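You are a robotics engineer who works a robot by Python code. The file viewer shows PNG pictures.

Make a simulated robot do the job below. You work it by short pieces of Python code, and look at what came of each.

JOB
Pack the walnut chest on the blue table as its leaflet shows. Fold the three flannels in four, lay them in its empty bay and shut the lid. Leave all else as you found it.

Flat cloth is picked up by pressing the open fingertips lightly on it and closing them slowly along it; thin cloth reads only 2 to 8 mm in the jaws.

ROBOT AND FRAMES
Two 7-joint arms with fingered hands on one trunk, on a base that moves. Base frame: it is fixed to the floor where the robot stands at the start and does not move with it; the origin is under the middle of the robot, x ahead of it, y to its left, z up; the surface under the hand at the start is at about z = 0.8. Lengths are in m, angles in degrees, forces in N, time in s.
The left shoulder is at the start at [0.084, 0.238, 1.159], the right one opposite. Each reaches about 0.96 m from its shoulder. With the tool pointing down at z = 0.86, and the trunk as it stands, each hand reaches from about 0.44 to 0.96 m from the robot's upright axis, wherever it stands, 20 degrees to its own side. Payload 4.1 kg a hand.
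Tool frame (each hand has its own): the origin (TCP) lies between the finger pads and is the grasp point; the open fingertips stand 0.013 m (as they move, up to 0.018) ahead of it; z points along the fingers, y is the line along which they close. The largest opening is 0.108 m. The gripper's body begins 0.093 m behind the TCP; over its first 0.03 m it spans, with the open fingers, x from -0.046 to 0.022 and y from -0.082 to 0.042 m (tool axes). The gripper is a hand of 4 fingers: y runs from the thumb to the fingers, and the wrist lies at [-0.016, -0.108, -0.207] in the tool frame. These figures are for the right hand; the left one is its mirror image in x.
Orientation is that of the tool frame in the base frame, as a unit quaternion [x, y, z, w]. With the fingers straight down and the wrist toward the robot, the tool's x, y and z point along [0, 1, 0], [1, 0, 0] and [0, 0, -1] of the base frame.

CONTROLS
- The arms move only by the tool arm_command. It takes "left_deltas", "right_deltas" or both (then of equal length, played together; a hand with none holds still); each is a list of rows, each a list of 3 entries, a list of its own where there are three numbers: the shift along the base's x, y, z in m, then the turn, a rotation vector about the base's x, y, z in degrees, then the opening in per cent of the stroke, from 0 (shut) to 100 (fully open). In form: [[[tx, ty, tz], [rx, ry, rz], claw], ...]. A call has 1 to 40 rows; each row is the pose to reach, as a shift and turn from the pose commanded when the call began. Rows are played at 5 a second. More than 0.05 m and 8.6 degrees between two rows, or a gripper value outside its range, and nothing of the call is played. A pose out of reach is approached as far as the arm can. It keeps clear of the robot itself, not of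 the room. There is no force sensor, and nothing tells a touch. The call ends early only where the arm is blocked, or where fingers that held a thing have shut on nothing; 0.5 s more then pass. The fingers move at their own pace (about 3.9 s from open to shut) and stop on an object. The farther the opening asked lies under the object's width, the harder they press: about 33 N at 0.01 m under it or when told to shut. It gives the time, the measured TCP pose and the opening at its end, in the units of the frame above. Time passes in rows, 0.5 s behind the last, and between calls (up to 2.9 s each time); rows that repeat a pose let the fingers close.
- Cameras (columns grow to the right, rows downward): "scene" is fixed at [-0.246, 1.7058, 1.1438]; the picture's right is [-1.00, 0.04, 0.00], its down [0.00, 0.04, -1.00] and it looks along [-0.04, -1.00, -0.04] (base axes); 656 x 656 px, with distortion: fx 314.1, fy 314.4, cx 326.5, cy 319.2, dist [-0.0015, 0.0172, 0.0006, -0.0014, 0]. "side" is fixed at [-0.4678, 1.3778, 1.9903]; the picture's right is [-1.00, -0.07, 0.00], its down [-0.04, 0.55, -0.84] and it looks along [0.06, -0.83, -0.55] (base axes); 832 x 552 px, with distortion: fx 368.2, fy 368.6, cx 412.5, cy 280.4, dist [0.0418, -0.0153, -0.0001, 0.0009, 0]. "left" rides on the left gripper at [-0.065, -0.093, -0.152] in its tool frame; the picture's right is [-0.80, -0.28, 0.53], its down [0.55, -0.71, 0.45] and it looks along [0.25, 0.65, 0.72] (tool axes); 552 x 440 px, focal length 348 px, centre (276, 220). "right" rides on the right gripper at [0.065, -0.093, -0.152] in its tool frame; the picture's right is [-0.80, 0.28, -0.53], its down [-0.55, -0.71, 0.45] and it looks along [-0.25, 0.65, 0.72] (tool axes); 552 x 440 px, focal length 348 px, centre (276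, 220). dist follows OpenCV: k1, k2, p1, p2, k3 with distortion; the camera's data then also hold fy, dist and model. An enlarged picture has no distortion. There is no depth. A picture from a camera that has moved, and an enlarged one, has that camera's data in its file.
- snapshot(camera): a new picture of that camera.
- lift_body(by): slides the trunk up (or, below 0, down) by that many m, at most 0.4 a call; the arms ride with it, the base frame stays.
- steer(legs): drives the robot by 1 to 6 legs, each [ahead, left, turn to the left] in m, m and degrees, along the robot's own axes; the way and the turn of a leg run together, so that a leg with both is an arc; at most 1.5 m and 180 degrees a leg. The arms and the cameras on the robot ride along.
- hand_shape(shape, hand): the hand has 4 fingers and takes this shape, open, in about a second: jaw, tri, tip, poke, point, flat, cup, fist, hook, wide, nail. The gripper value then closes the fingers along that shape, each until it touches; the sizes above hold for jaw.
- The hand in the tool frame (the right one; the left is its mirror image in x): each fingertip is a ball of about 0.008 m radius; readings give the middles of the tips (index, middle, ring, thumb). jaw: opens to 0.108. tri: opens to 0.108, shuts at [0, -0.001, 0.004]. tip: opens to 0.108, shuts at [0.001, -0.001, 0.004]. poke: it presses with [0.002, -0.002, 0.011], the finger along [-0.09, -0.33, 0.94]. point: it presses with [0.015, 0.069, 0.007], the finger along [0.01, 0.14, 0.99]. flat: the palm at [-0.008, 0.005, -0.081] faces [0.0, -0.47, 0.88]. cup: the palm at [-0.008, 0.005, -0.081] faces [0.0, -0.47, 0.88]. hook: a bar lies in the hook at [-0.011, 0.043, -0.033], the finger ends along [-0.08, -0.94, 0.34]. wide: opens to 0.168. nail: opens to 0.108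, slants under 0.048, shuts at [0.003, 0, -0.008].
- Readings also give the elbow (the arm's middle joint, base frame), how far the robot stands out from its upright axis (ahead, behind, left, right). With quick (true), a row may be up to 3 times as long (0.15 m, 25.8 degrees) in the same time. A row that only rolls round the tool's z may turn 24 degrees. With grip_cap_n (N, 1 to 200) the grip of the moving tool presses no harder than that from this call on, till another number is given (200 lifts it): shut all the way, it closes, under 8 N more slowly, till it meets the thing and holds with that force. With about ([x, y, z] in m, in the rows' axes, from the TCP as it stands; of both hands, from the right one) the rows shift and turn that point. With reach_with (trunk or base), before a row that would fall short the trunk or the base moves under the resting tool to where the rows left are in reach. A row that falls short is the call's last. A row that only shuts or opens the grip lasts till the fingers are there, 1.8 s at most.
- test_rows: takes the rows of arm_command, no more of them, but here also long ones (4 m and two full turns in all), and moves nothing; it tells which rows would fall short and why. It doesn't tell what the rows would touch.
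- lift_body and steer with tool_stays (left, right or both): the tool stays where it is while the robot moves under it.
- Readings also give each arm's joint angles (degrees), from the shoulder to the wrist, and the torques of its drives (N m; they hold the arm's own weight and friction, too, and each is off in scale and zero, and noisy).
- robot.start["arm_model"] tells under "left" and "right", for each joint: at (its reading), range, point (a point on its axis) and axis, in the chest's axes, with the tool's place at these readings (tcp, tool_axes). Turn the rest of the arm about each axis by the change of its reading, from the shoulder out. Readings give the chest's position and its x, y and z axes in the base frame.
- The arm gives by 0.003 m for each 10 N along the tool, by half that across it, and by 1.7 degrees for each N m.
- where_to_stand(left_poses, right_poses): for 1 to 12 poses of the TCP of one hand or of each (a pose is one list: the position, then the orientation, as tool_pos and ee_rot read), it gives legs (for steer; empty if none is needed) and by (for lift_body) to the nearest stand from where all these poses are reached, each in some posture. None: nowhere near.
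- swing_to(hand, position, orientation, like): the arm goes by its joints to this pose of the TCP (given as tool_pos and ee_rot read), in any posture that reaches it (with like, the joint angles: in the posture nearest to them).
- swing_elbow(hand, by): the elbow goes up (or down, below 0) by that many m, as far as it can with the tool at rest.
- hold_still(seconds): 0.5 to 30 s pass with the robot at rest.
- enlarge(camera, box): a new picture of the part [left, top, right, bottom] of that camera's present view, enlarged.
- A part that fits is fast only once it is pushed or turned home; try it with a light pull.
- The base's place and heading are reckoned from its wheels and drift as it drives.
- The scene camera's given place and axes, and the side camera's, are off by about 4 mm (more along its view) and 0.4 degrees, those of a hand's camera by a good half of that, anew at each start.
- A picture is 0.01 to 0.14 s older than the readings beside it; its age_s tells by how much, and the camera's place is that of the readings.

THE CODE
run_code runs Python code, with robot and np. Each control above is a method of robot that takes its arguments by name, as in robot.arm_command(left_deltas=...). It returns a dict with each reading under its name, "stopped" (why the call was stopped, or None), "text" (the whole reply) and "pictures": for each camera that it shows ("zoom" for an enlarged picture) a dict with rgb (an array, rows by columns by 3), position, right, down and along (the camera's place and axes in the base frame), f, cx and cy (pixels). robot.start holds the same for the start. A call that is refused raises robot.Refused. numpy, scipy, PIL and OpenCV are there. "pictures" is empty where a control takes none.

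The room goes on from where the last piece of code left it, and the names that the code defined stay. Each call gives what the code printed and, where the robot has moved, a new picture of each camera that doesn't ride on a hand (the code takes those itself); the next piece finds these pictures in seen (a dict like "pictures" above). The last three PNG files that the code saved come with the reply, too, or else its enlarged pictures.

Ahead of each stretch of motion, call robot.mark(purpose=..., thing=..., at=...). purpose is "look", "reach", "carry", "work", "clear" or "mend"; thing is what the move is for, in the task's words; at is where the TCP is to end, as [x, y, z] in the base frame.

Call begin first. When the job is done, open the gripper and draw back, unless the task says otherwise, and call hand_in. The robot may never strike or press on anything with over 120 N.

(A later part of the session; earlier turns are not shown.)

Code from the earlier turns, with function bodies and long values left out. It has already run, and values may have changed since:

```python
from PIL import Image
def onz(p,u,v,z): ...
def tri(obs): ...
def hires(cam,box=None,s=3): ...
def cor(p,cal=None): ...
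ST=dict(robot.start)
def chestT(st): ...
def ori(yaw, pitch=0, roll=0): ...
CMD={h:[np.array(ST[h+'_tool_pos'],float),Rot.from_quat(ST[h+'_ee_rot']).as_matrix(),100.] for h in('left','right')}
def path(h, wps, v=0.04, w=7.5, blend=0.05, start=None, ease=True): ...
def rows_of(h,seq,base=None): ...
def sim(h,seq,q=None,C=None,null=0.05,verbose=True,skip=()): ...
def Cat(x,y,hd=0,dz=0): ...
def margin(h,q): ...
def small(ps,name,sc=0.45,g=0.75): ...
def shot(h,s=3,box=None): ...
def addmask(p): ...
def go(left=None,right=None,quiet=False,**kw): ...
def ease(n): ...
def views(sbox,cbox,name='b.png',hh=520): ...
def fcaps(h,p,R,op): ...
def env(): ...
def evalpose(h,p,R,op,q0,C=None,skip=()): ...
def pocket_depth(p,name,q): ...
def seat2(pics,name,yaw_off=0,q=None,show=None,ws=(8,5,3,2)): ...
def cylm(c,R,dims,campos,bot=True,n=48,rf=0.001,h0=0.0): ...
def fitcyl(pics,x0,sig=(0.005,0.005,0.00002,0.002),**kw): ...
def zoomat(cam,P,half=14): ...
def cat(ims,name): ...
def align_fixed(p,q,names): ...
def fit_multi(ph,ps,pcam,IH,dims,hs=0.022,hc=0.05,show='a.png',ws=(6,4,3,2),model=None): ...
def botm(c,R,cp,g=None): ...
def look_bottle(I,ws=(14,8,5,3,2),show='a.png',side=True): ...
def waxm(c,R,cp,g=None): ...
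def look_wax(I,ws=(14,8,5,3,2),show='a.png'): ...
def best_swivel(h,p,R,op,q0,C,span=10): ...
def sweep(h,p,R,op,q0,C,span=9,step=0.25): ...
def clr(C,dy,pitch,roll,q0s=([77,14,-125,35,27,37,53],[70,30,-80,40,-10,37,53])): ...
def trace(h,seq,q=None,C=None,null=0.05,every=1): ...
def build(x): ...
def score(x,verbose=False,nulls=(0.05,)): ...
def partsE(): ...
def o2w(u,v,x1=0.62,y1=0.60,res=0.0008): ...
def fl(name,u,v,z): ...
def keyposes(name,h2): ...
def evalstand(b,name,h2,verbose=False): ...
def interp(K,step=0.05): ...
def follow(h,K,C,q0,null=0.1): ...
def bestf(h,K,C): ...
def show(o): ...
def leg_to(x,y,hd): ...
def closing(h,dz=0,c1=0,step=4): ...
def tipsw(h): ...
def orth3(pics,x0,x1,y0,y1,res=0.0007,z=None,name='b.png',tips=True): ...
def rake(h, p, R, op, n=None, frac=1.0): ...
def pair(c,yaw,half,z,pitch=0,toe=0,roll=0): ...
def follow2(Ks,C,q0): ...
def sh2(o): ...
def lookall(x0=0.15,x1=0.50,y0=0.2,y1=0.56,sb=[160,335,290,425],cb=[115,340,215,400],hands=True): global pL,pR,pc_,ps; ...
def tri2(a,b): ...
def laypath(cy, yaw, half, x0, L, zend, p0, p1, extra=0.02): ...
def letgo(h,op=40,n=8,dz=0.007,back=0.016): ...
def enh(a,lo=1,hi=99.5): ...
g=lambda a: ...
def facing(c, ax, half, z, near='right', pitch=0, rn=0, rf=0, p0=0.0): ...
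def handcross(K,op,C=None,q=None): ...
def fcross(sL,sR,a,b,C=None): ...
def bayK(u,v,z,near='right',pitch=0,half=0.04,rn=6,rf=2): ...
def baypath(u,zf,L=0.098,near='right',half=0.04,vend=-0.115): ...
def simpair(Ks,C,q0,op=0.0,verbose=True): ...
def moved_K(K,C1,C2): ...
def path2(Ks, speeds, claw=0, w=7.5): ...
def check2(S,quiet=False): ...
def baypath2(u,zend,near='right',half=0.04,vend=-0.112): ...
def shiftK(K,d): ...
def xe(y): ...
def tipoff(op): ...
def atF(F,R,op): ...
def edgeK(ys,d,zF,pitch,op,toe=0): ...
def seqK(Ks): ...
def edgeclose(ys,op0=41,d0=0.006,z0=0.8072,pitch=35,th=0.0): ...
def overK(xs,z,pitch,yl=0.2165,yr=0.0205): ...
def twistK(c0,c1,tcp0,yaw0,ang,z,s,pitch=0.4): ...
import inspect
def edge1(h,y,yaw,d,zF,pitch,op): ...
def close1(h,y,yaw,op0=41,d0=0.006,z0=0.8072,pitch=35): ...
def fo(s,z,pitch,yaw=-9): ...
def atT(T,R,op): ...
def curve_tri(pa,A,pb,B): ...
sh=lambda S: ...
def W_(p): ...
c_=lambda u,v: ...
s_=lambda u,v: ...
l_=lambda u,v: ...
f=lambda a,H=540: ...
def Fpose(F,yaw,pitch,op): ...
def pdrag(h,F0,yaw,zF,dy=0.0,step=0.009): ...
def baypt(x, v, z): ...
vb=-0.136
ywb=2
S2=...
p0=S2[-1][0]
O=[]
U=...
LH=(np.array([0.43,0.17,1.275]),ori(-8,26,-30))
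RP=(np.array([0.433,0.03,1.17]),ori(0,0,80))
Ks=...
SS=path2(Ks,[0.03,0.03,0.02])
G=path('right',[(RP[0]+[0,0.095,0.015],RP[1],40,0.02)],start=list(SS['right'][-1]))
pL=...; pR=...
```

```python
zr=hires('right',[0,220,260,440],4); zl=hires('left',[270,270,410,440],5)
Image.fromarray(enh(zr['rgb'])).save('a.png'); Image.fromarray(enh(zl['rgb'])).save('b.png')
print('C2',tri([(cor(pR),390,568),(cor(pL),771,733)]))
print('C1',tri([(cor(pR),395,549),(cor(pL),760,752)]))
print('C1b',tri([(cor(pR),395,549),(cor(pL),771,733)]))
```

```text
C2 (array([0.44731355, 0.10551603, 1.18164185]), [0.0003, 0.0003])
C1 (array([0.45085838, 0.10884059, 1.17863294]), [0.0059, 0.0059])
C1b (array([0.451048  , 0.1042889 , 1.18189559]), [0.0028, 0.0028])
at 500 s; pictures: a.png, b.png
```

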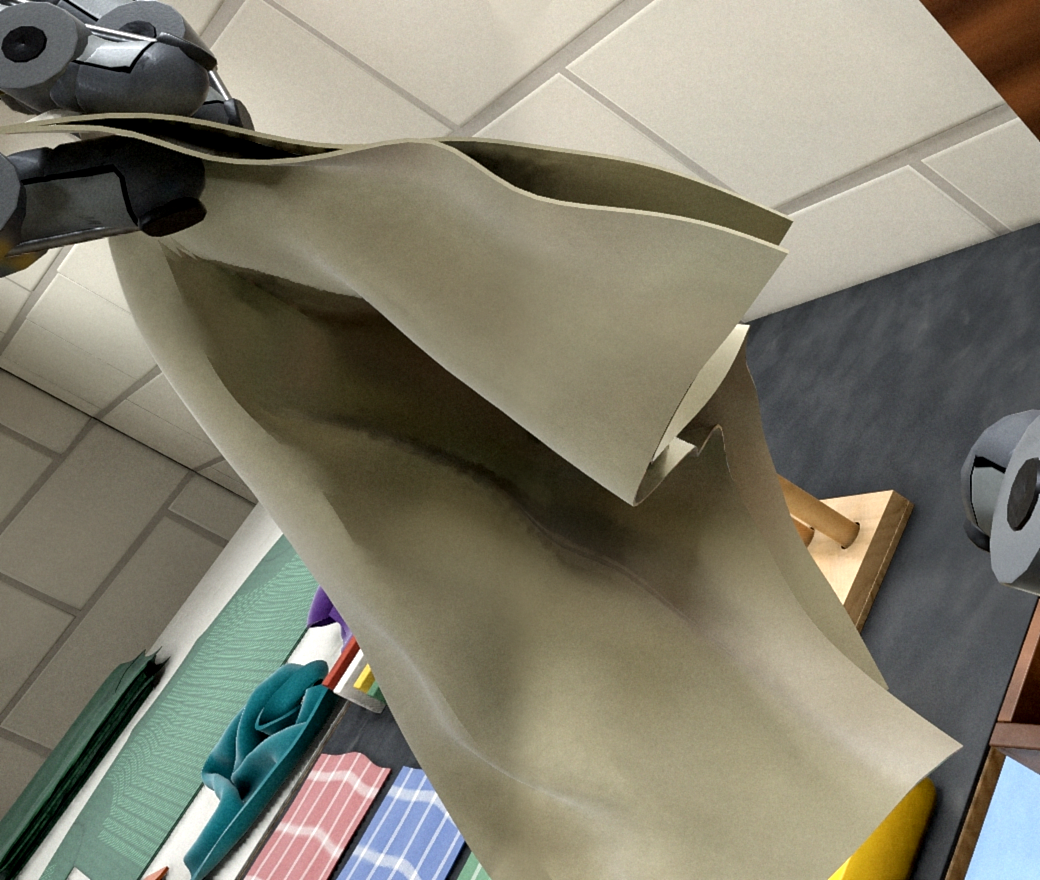

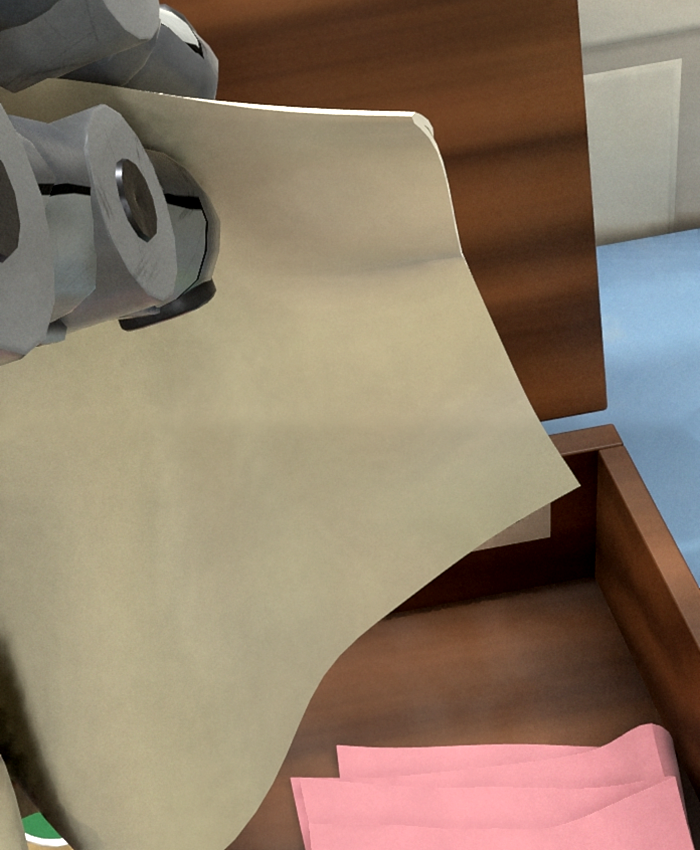

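```python
E=curve_tri(cor(zr),[(786,252),(730,230),(660,213),(540,198),(440,143),(340,150),(260,160),(200,160),(100,132),(10,128)],cor(zl),[(580,487),(520,380),(463,258),(445,170),(433,130),(415,113),(300,106)])
E=np.array(E); print(np.r_[0,np.cumsum(np.linalg.norm(np.diff(E,axis=0),axis=1))].round(3))
Fr=curve_tri(cor(zr),[(760,300),(720,350),(680,410),(637,503)],cor(zl),[(580,487),(470,550),(400,605),(340,655),(300,730),(265,810),(225,850)])
print(tipsw('left'))
```

```text
(786, 252) (array([0.44805494, 0.10509542, 1.18093426]), [0.0001, 0.0001])
(730, 230) (array([0.44723846, 0.10873568, 1.19056222]), [0.0001, 0.0001])
(660, 213) (array([0.44447631, 0.11286438, 1.20155113]), [0.0001, 0.0001])
(540, 198) (array([0.43761331, 0.11907179, 1.21857168]), [0.0001, 0.0001])
(440, 143) (array([0.43838121, 0.12465291, 1.23604189]), [0.0001, 0.0001])
(340, 150) (array([0.42996185, 0.12839614, 1.2472069 ]), [0.0, 0.0])
(260, 160) (array([0.42293159, 0.13115043, 1.25517509]), [0.0, 0.0])
(200, 160) (array([0.41885242, 0.13302204, 1.26166364]), [0.0, 0.0])
(100, 132) (array([0.41558911, 0.13576092, 1.27454868]), [0.0, 0.0])
(10, 128) (array([0.41073951, 0.13963088, 1.28378078]), [0.0, 0.0])
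[0.    0.01  0.022 0.042 0.06  0.075 0.086 0.093 0.107 0.118]
(760, 300) (array([0.44600792, 0.1215993 , 1.1752003 ]), [0.0, 0.0])
(720, 350) (array([0.44061191, 0.13699416, 1.17207274]), [0.0, 0.0])
(680, 410) (array([0.4320845 , 0.15016091, 1.16889147]), [0.0, 0.0])
(637, 503) (array([0.41926795, 0.1654258 , 1.16293053]), [0.0011, 0.0011])
[[0.43491869 0.16264686 1.2776349 ]
 [0.43740175 0.17781421 1.26744687]
 [0.43416913 0.19585275 1.26205232]
 [0.42133445 0.16627625 1.26692996]]
at 500 s; pictures: none, as the robot has not moved
```

```python
zt=np.array([-0.06,0.95,-0.32]); zt/=np.linalg.norm(zt); yt=np.array([0.96,0.13,0.22]); yt-=zt*(yt@zt); yt/=np.linalg.norm(yt); RG=np.stack([np.cross(yt,zt),yt,zt],1)
mid=np.array([0.4385,0.1245,1.236]); PG=mid+0.019*zt
print(RG.round(2),PG)
G=path('right',[(mid-0.05*zt+[0,0,-0.012],RG,36,0.025),(mid-0.015*zt,RG,34,0.018),(PG,RG,32,0.012)])
Cc=[(PG,RG,float(o)) for o in (27,22,17,12,7,0,0,0)]
check2({'left':[tuple(CMD['left'])]*len(G+Cc),'right':G+Cc})
```

```text
[[-0.25  0.97 -0.06]
 [ 0.29  0.14  0.95]
 [ 0.92  0.22 -0.32]] [0.43736481 0.14247377 1.22994568]
left 19 rows ikerr 0.0 q [ 54.  49. -44. 135.  22. -80.  96.] elbow [0.2  0.57 1.22] {}
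right 19 rows ikerr 0.0 q [ 44.  37. -42. 115.  49. -30.  81.] elbow [ 0.13 -0.31  1.13] {}
cross 0.028 ('fm', 'fi', 13) margins 9 27 every row is in reach
at 500 s; pictures: scene, side
```

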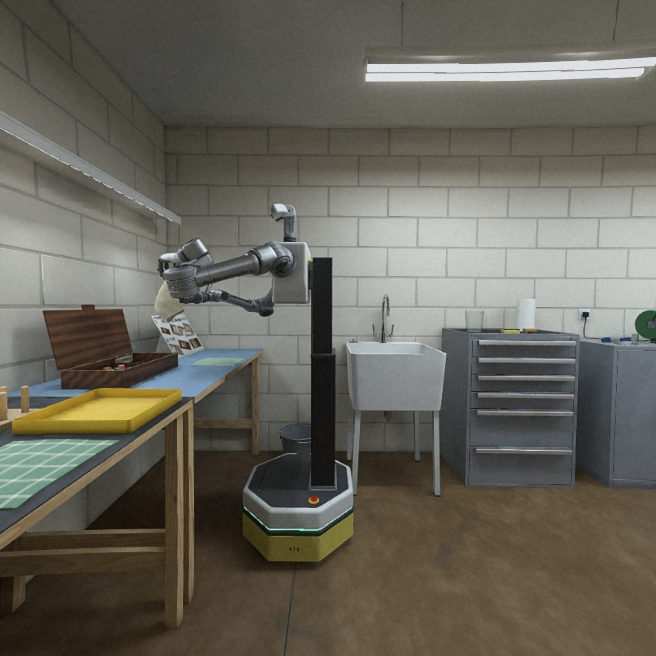

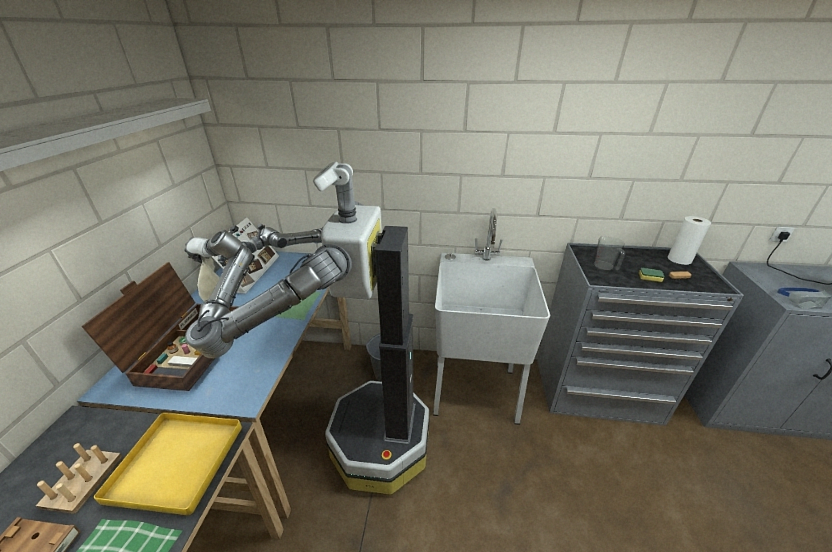

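```python
robot.mark(purpose='reach',thing='cream flannel',at=[round(float(v),3) for v in PG])
go(right=G+Cc,grip_cap_n=14)
pR=shot('right',2); pL=shot('left',2); small([pR,pL],'b.png',0.75)
```

```text
right t 507.2 pos [0.4366 0.1431 1.2297] err mm [-0.8  0.6 -0.2] deg [-0.   -0.13 -0.3 ] open 0.0057 q [ 43.  37. -41. 116.  47. -30.  81.] elb [0.129, -0.306, 1.129] trunk 1.334
at 507 s; pictures: scene, side, b.png
```

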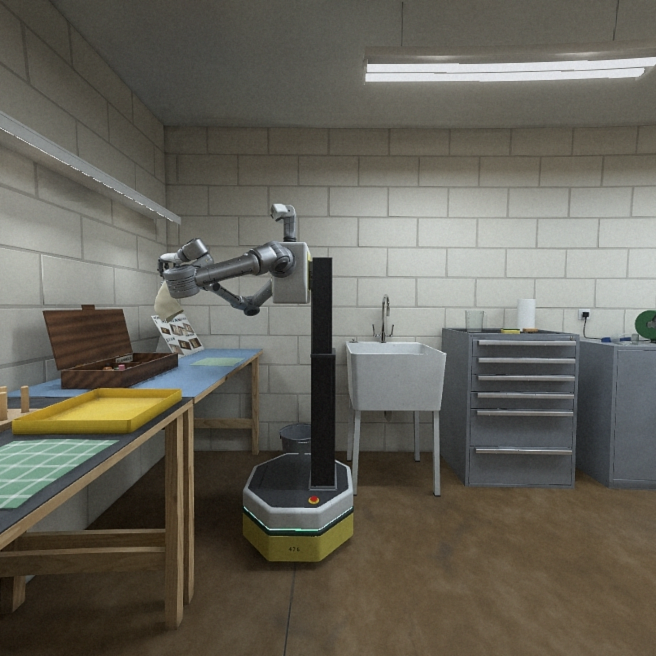

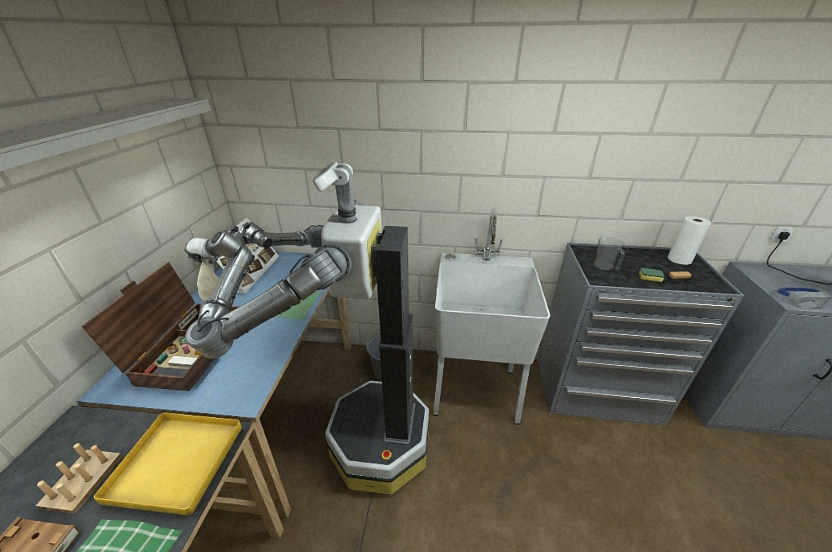

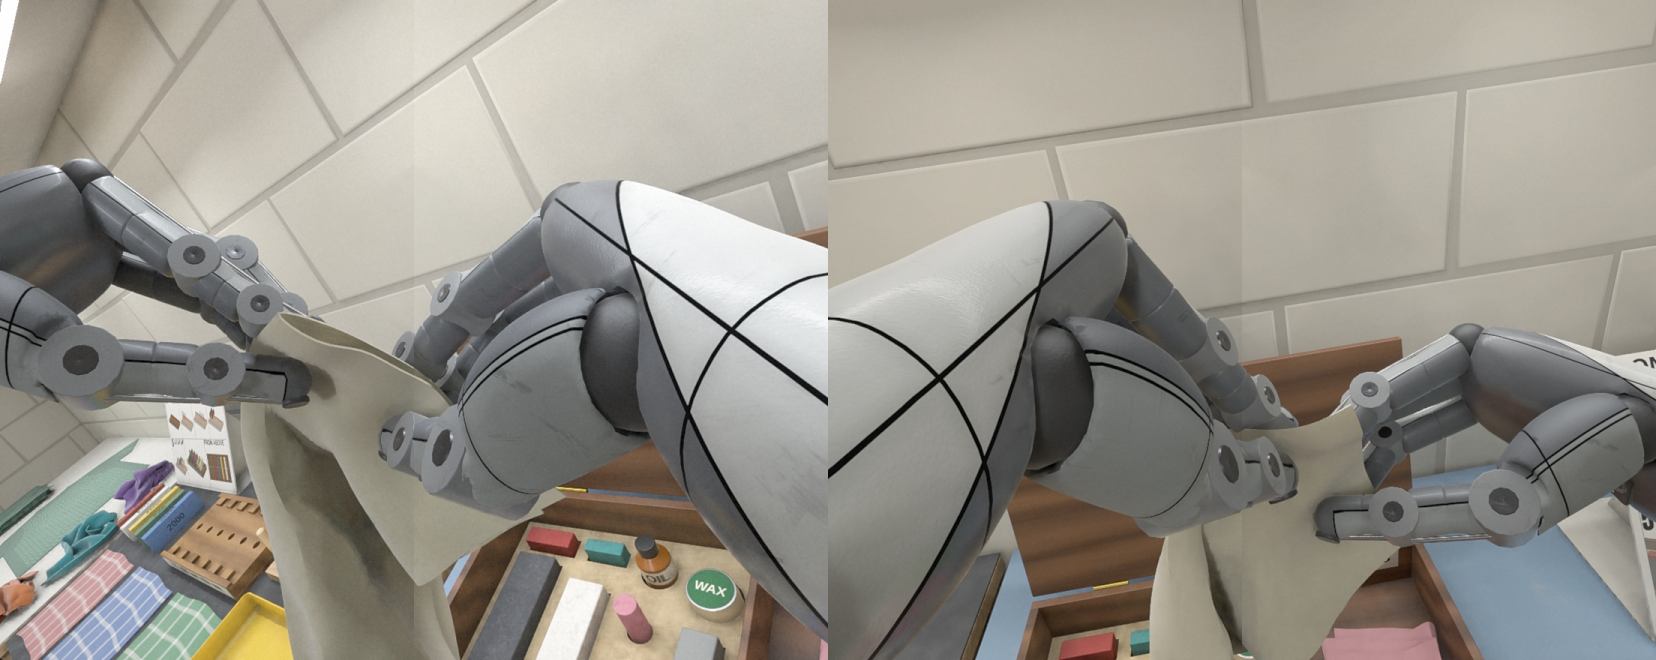

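```python
pl,Rl,_=CMD['left']; pr,Rr,_=CMD['right']
O={'left':[(pl+np.array([0,0.002,0.002])*k,Rl,30.) for k in range(1,5)],'right':[tuple(CMD['right'])]*4}
sv=dict(CMD); CMD['left']=list(O['left'][-1])
yl=0.095
Ks=[{'left':(pl+[0.01,0.09,0.015],ori(-14,24,-28)),'right':(pr+[-0.005,-0.008,-0.025],ori(2,16,62)),'claw':{'left':40,'right':0}},
    {'left':(np.array([0.42,0.35,1.16]),ori(-28,16,-16)),'right':(np.array([0.40,0.11,1.13]),ori(-1,20,28)),'claw':{'left':55,'right':0}},
    {'left':(np.array([0.35,0.38,1.0]),ori(-45,8,0)),'right':(np.array([0.375,yl,1.065]),ori(-3,22,0)),'claw':{'left':70,'right':0}}]
SS=path2(Ks,[0.025,0.035,0.035]); CMD.update(sv)
SS={h:O[h]+SS[h] for h in O}
LY=path('right',[(np.array([0.365,yl,1.025]),ori(-3,24),0,0.015),(np.array([0.27,yl+0.004,0.955]),ori(-3,28),0,0.022),(np.array([0.165,yl+0.009,0.90]),ori(-3,30),0,0.022),(np.array([0.22,yl+0.006,0.885]),ori(-3,8),0,0.022),(np.array([0.27,yl+0.004,0.828]),ori(-3,-30),0,0.02)],start=list(SS['right'][-1]))
check2(SS); qs=sim('right',SS['right']+LY); print([round(margin('right',q)) for q in qs])
```

```text
left 19 rows ikerr 0.0 q [ 26.  78. -51. 128.  48. -33.  25.] elbow [0.02 0.72 1.26] {}
right 19 rows ikerr 0.0 q [  45.   24.  -68.  122.   -8. -102.   80.] elbow [ 0.15 -0.22  1.1 ] {}
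cross 0.034 ('th', 'fi', 0) margins 9 13 every row is in reach
right 43 rows ikerr 0.0 q [  20.    2.  -42.   97.   10. -104.   50.] elbow [ 0.01 -0.11  0.98] {'table': (0.012, 'fi', 42)}
[29, 29, 29, 29, 28, 26, 24, 22, 20, 19, 18, 18, 18, 18, 18, 19, 17, 14, 13, 14, 15, 17, 18, 19, 19, 20, 22, 23, 25, 26, 27, 28, 28, 28, 27, 26, 26, 23, 19, 16, 13, 11, 11]
at 507 s; pictures: scene, side
```

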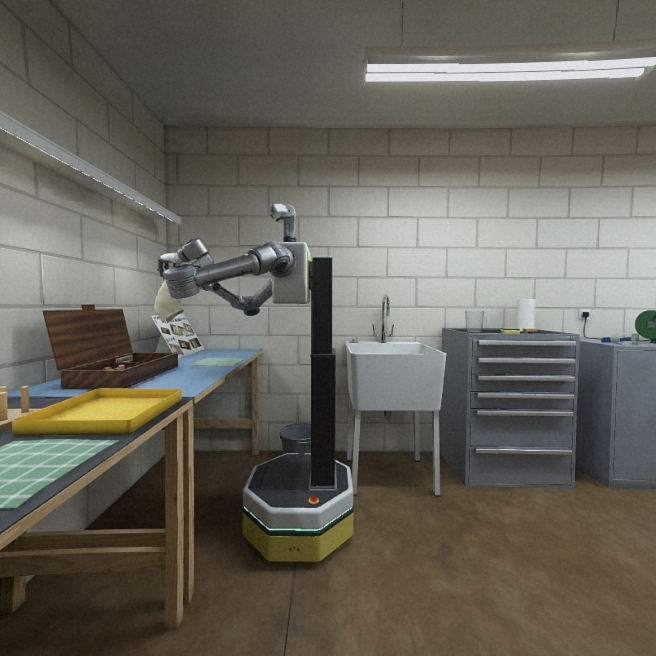

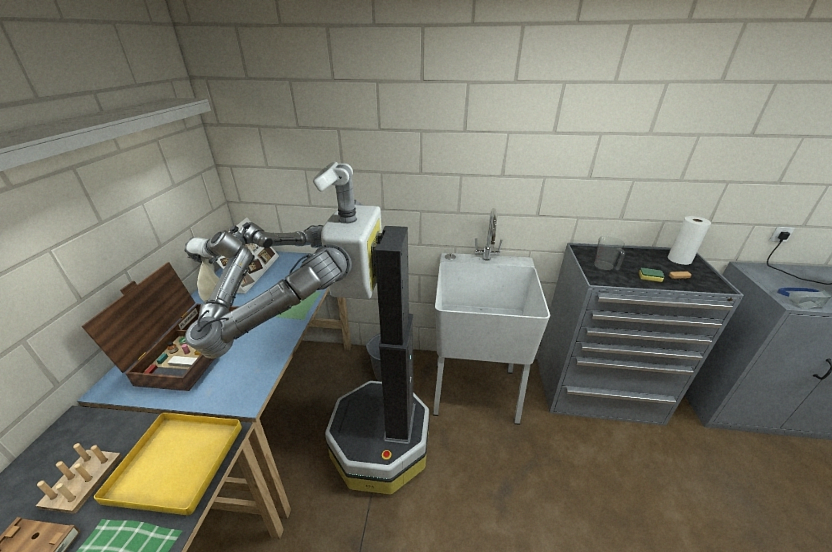

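```python
robot.mark(purpose='work',thing='cream flannel',at=[0.375,0.095,1.065])
go(**SS)
zc=hires('scene',[155,300,225,380],6); zs=hires('side',[200,265,300,360],6); pR=shot('right',2); pL=shot('left',2)
Image.fromarray(np.concatenate([f(enh(zc['rgb']),700),f(zs['rgb'],700)],1)).save('a.png'); small([pL,pR],'b.png',0.75)
```

```text
left t 512.2 pos [0.3492 0.3802 1.0003] err mm [-0.8  0.2  0.3] deg [-0.19  0.01  0.  ] open 0.0755 q [ 24.  78. -49. 129.  48. -34.  25.] elb [0.016, 0.7171, 1.258] trunk 1.334
right t 512.2 pos [0.3747 0.0958 1.0646] err mm [-0.3  0.8 -0.4] deg [-0.13 -0.19  0.25] open 0.0036 q [  47.   26.  -70.  123.   -7. -102.   82.] elb [0.154, -0.23, 1.107] trunk 1.334
at 514 s; pictures: scene, side, a.png, b.png
```

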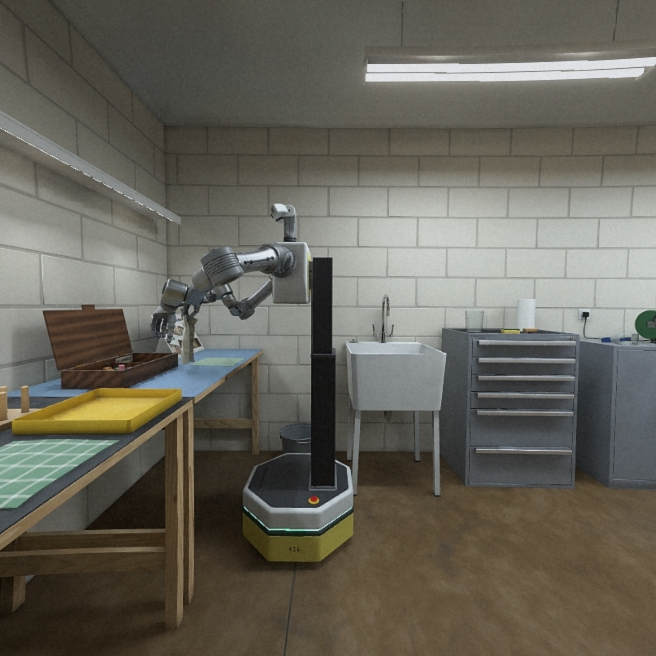

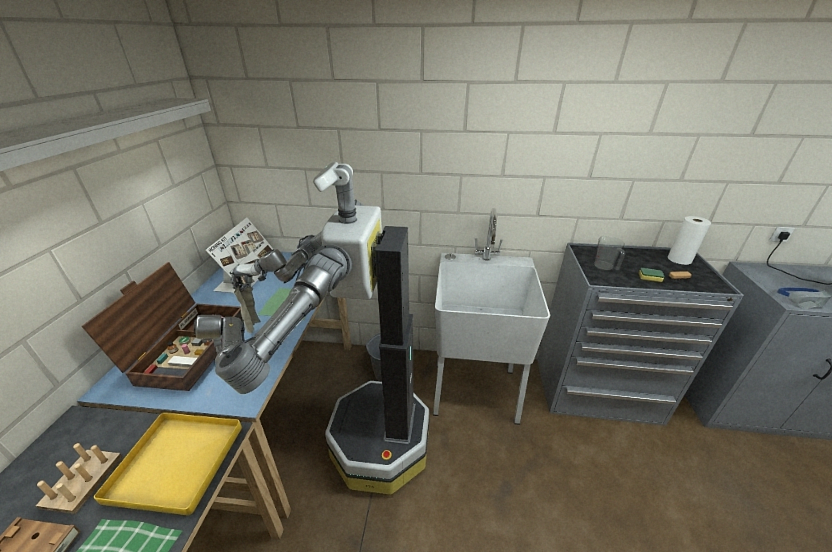

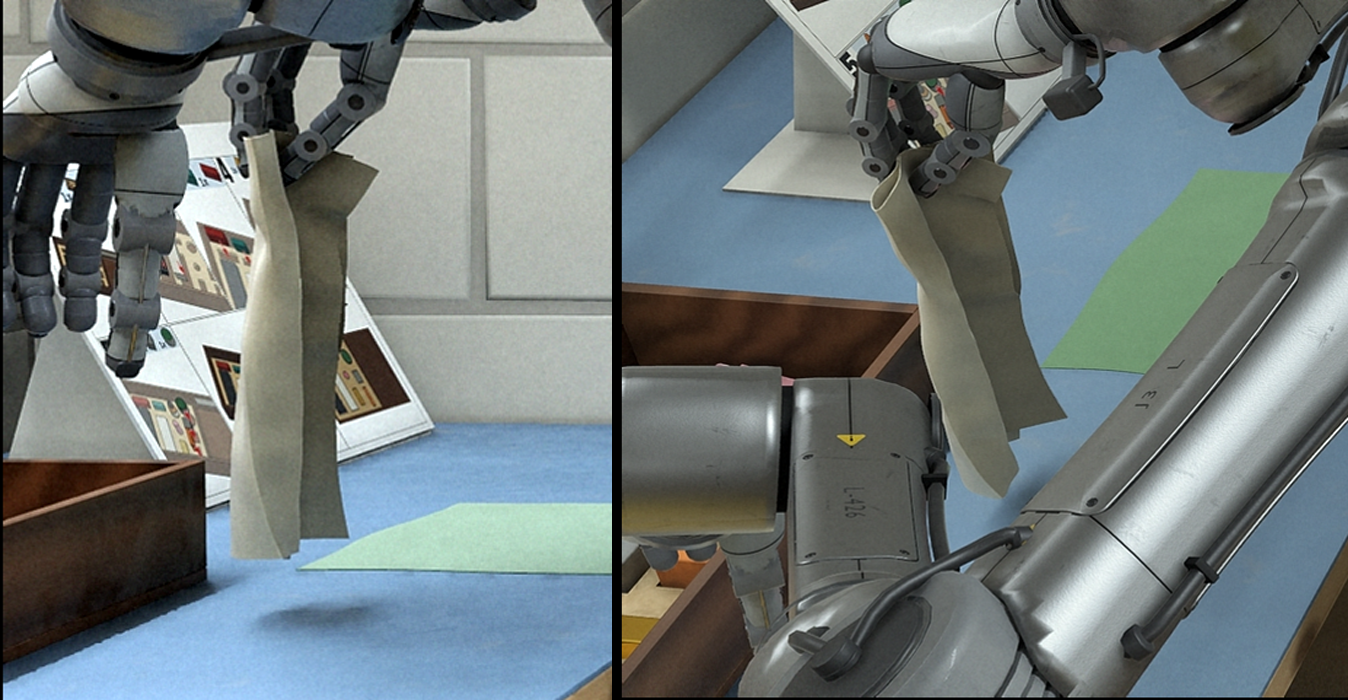

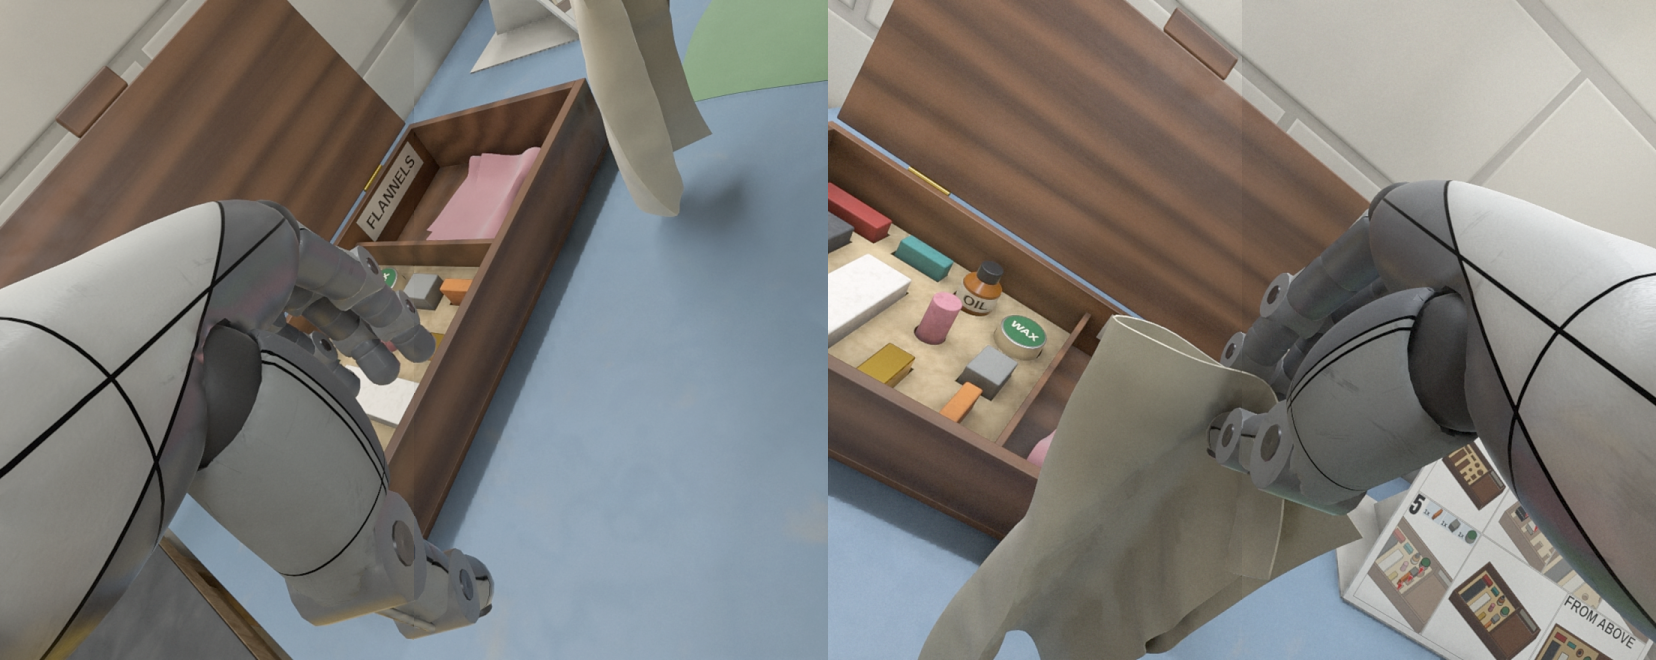

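```python
zl=hires('left',[370,0,500,160],6); zr=hires('right',[40,300,380,440],4); zs=hires('side',[236,300,266,338],6); zc=hires('scene',[176,345,200,368],6)
Image.fromarray(np.concatenate([f(enh(zl['rgb']),800),f(enh(zs['rgb']),800)],1)).save('a.png'); Image.fromarray(enh(zr['rgb'])).save('b.png'); Image.fromarray(f(enh(zc['rgb']),690)).save('c.png')
```

```text
at 514 s; pictures: a.png, b.png, c.png
```

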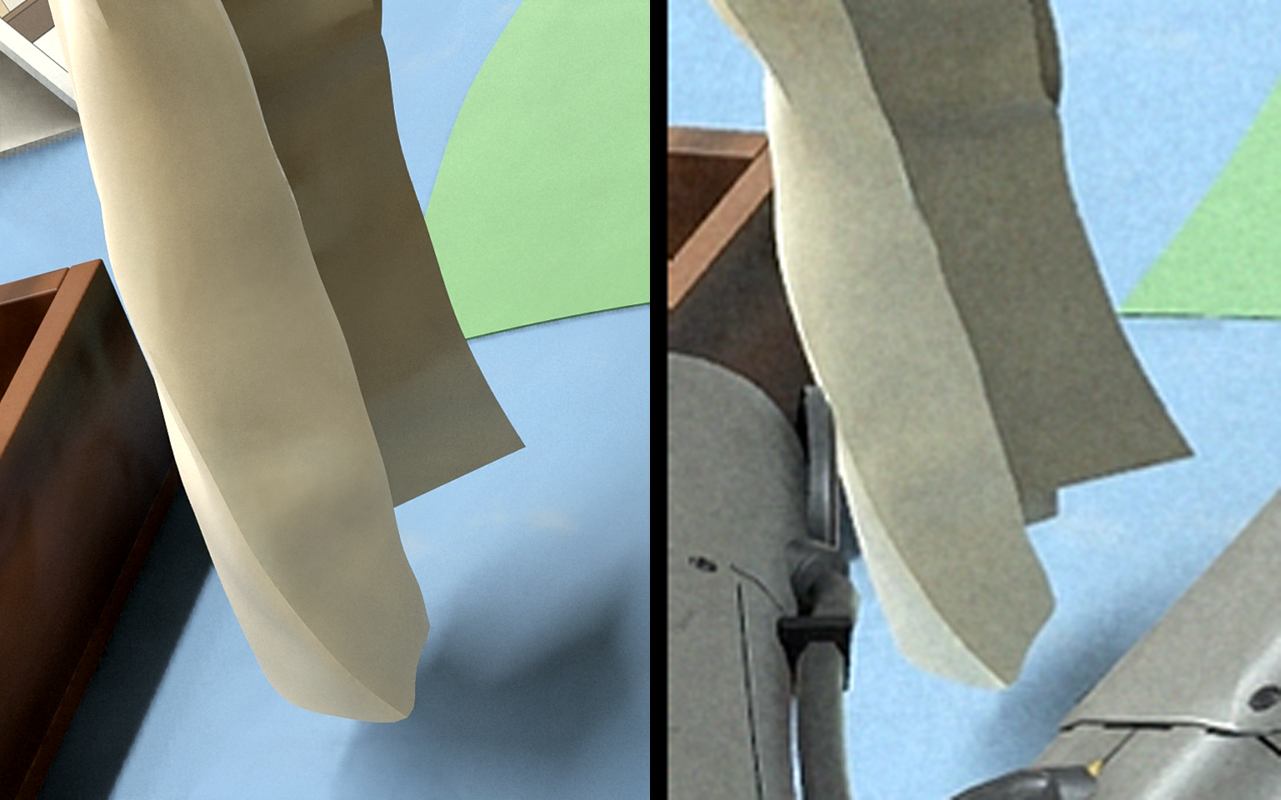

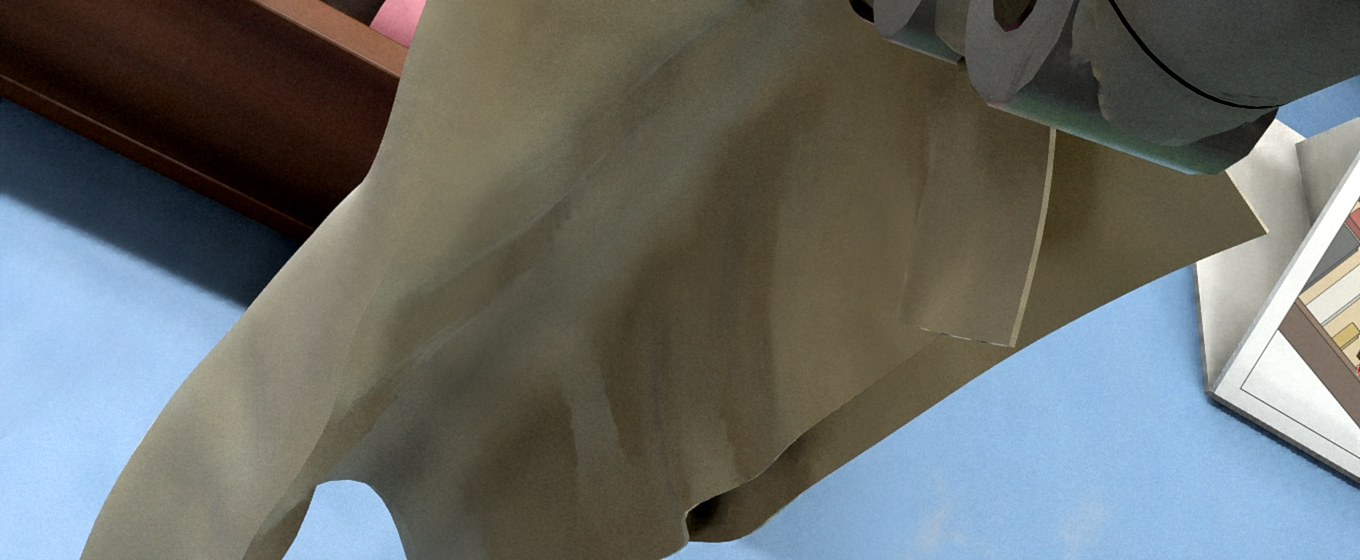

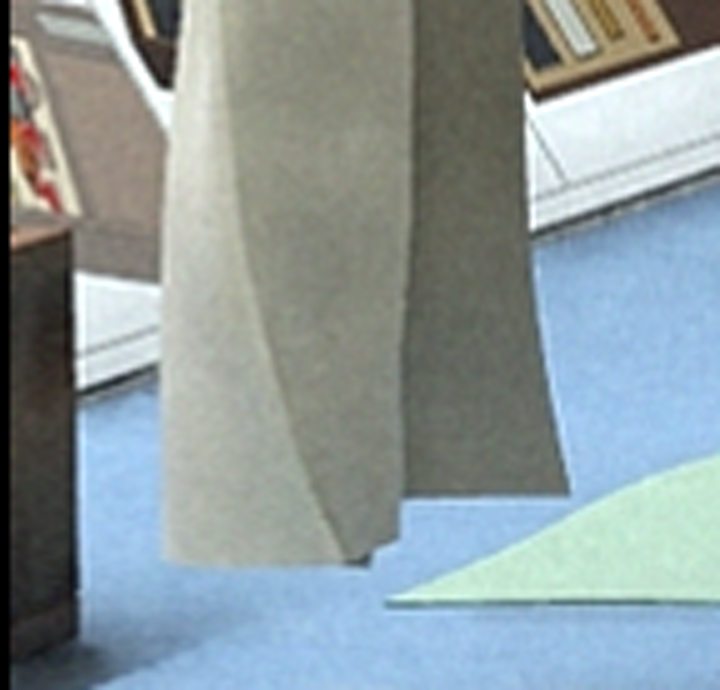

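```python
kl=zl['rgb'].shape[0]/800; ks=zs['rgb'].shape[0]/800; w0=650; kc=zc['rgb'].shape[0]/690
l_=lambda u,v:(cor(zl),u*kl,v*kl); s_=lambda u,v:(W_(zs),(u-w0)*ks,v*ks); c_=lambda u,v:(W_(zc),u*kc,v*kc)
print('corner',tri([l_(525,446),s_(1193,455),c_(570,494)]))
print('crease tip',tri([l_(408,718),s_(1006,688),c_(355,562)]))
print('near bulge',tri([l_(430,625),s_(1055,603),c_(400,540)]))
print('far bulge',tri([l_(280,690),s_(905,652),c_(165,558)]))
zb=0.838
for uv in [(317,487),(350,480),(385,500),(405,558),(283,558),(243,558),(82,558)]: print(uv,onz(cor(zr),*uv,zb))
```

```text
corner (array([0.3570409 , 0.04573304, 0.83824203]), [0.0007, 0.0007, 0.0001])
crease tip (array([0.36100541, 0.13295147, 0.84326325]), [0.0009, 0.0011, 0.0011])
near bulge (array([0.3643506 , 0.10259512, 0.84101063]), [0.0013, 0.0014, 0.0002])
far bulge (array([0.39406331, 0.11862982, 0.84033853]), [0.0006, 0.0019, 0.0024])
(317, 487) [0.40010675 0.09661421 0.838     ]
(350, 480) [0.40384473 0.0904016  0.838     ]
(385, 500) [0.40259915 0.0814313  0.838     ]
(405, 558) [0.39309641 0.07282992 0.838     ]
(283, 558) [0.38505261 0.09758716 0.838     ]
(243, 558) [0.38257421 0.10521519 0.838     ]
(82, 558) [0.3733023  0.13375234 0.838     ]
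at 514 s; pictures: none, as the robot has not moved
```

```python
LY=path('right',[(np.array([0.362,yl,1.024]),ori(-3,24),0,0.016),(np.array([0.30,yl+0.003,0.972]),ori(-3,28),0,0.022),(np.array([0.22,yl+0.007,0.925]),ori(-3,30),0,0.024),(np.array([0.135,yl+0.011,0.895]),ori(-3,30),0,0.022)])
SS={'right':LY,'left':[tuple(CMD['left'])]*len(LY)}
if check2(SS):
    robot.mark(purpose='work',thing='cream flannel',at=[0.275,0.1,0.828])
    go(right=LY)
    lookall(0.12,0.42,-0.04,0.24,sb=[235,295,325,365],cb=[180,340,250,390])
```

```text
left 17 rows ikerr 0.0 q [ 25.  77. -49. 128.  49. -34.  24.] elbow [0.02 0.72 1.26] {}
right 17 rows ikerr 0.0 q [ -5.  19. -78. 115. -66. -81.  80.] elbow [-0.18 -0.21  0.96] {}
cross 0.203 ('palm1', 'cam', 2) margins 16 14 every row is in reach
right t 518.3 pos [0.1341 0.107  0.8949] err mm [-0.9  1.  -0.1] deg [-0.45 -0.16  0.28] open 0.0036 q [ 10.  22. -93. 116. -59. -96.  89.] elb [-0.079, -0.229, 0.973] trunk 1.334
at 518 s; pictures: scene, side, b.png, a.png, c.png
```

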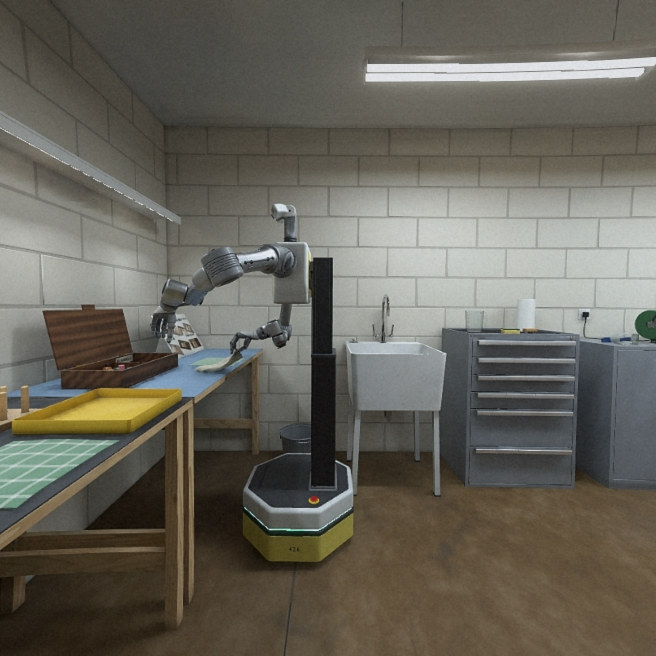

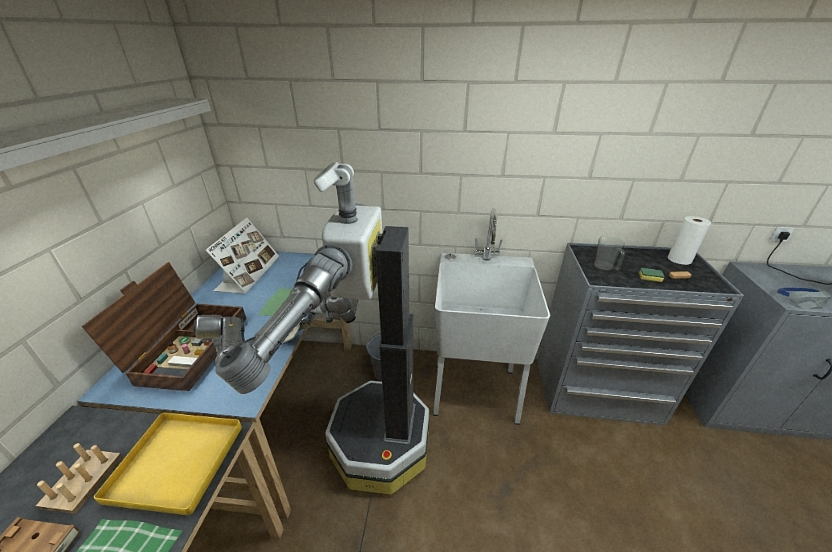

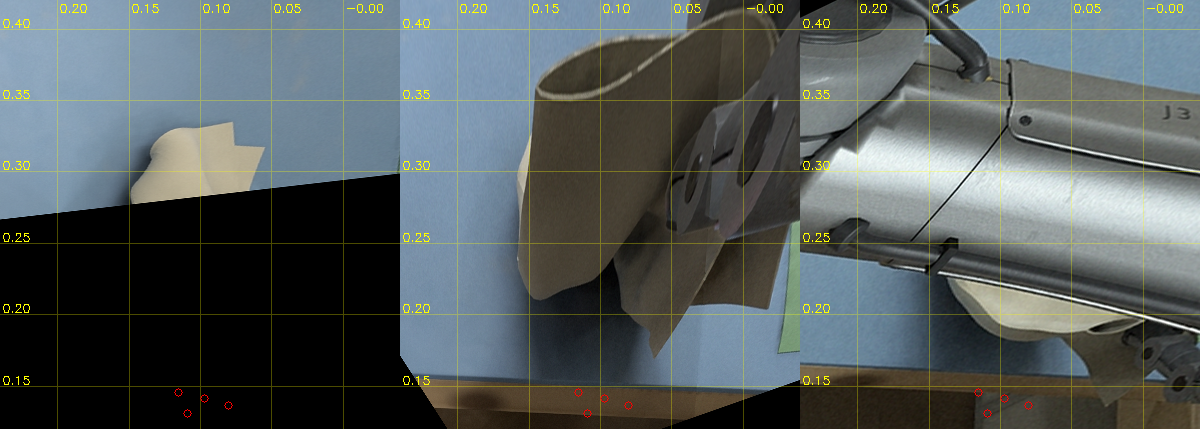

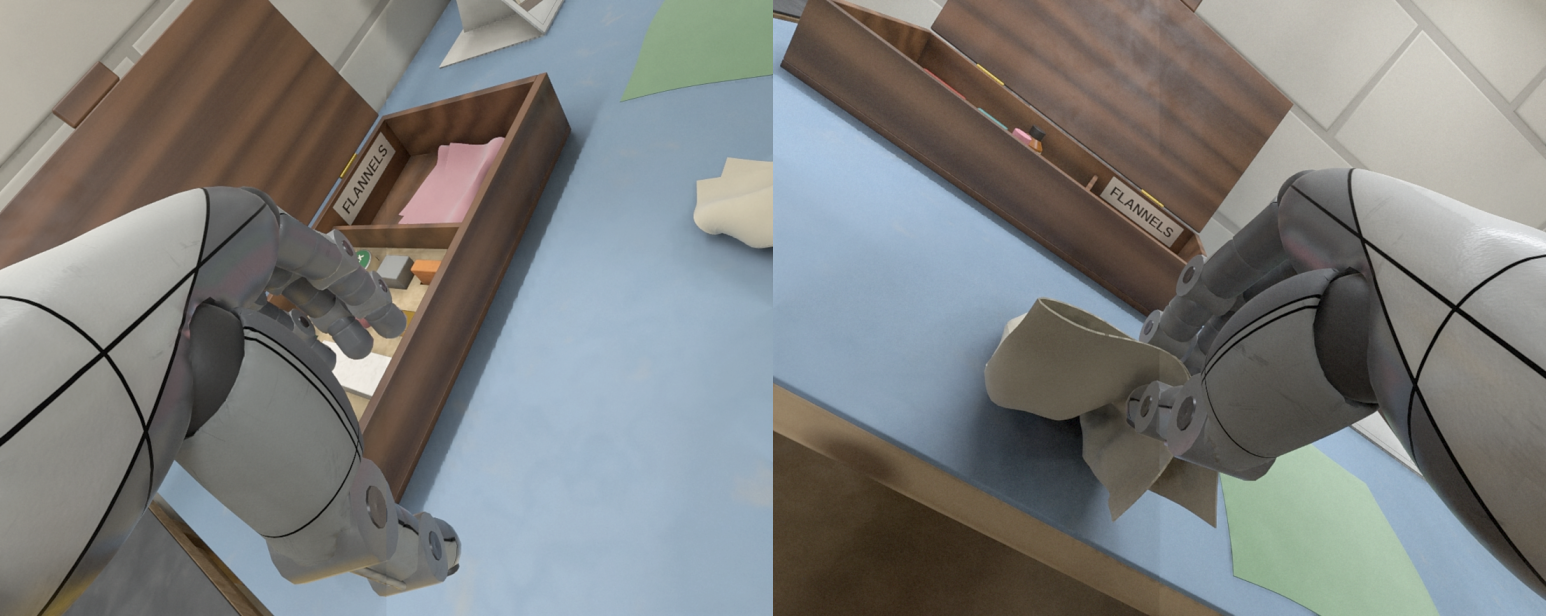

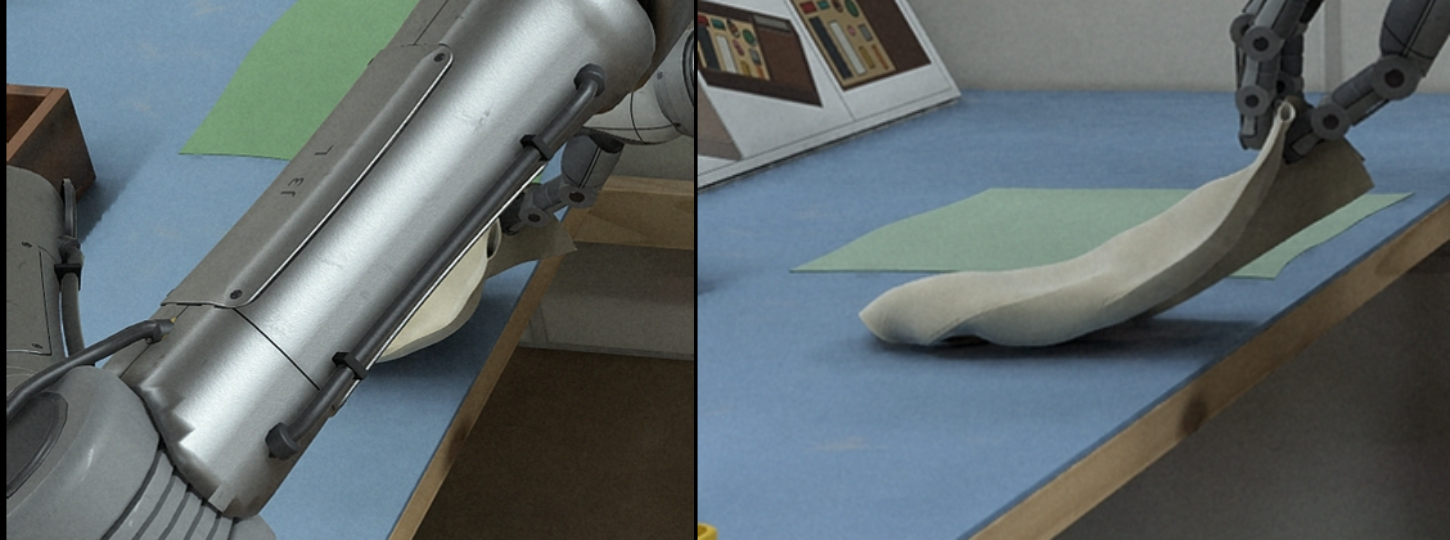

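```python
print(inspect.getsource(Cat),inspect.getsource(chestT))
C0=chestT(ST); print(C0)
def Cup(dz):
    C=chestT(ST); 
    if isinstance(C,(tuple,list)):
        a=[np.array(x,float) for x in C]; i=0 if a[0].shape==(3,) else 1; a[i]=a[i]+[0,0,dz]; return tuple(a)
    C=C.copy(); C[2,3]+=dz; return C
for dz in (0,0.1):
  for pit in (10,20,30):
    st=[CMD['right'][0]+[0,0,dz],CMD['right'][1],0]
    S=path('right',[(np.array([0.112,0.115,1.04]),ori(-3,pit),0,0.02),(np.array([0.108,0.115,0.88]),ori(-3,pit),0,0.03),(np.array([0.16,0.112,0.86]),ori(-3,5),0,0.02),(np.array([0.365,0.10,0.828]),ori(-3,-30),0,0.025)],start=st)
    qs=sim('right',S,C=Cup(dz),verbose=False); m=[round(margin('right',q)) for q in qs]; print(dz,pit,min(m),m)
```

```text
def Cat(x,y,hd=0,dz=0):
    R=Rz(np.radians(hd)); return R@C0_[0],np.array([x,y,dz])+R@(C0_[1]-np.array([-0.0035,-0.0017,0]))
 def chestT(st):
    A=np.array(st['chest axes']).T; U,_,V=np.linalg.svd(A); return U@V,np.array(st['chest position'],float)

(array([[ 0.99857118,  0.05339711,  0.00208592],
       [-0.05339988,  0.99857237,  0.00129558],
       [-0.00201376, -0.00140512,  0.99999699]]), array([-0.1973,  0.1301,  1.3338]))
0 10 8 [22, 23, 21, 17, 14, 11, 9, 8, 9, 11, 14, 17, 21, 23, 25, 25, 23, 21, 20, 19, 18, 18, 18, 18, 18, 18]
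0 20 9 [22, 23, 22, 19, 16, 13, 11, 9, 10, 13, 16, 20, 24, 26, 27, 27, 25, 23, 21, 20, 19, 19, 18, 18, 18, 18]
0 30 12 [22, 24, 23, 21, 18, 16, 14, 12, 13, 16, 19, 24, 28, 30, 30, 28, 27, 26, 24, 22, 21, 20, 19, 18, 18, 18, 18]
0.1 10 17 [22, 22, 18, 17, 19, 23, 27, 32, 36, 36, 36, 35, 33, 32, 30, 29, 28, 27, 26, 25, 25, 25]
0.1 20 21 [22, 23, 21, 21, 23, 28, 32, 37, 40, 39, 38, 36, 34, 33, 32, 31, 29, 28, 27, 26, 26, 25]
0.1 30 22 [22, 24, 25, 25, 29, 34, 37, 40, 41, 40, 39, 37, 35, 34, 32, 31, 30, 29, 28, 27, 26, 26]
at 518 s; pictures: none, as the robot has not moved
```

```python
S=path('right',[(np.array([0.122,0.112,0.98]),ori(-3,27),0,0.02),(np.array([0.110,0.118,1.042]),ori(-3,24),0,0.016)])
print(robot.test_rows(right_deltas=rows_of('right',S))['text'][:600])
SS={'right':S,'left':[tuple(CMD['left'])]*len(S)}; check2(SS)
```

```text
right hand would fall short: row 5, 6, 7, 8, 9, 10, 11 (row 5: the arm would meet the robot's body; short by 0.006 m and 0.0 degrees; the last pose is in reach with the trunk moved by -0.5 m; with reach_with the robot looks for a place from which the rows are in reach)
right fingertips at the last pose, as now bent (base frame): [[0.121, 0.127, 1.042], [0.117, 0.108, 1.042], [0.112, 0.091, 1.043], [0.106, 0.121, 1.039]]
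left 11 rows ikerr 0.0 q [ 25.  77. -50. 128.  49. -34.  24.] elbow [0.02 0.72 1.26] {}
right 11 rows ikerr 0.0 q [-18.  -1. -76. 135. -68. -86.  41.] elbow [-0.25 -0.07  0.97] {}
cross 0.175 ('upper', 'wrist', 10) margins 16 9 right hand would fall short: row 5, 6, 7, 8, 9, 10, 11 (row 5: the arm would meet the robot's body; short by 0.006 m and 0.0 degrees; the last pose is in reach with the trunk moved by -0.5 m; with reach_with the robot looks for a place from which the rows are in reach)
at 518 s; pictures: scene, side
```

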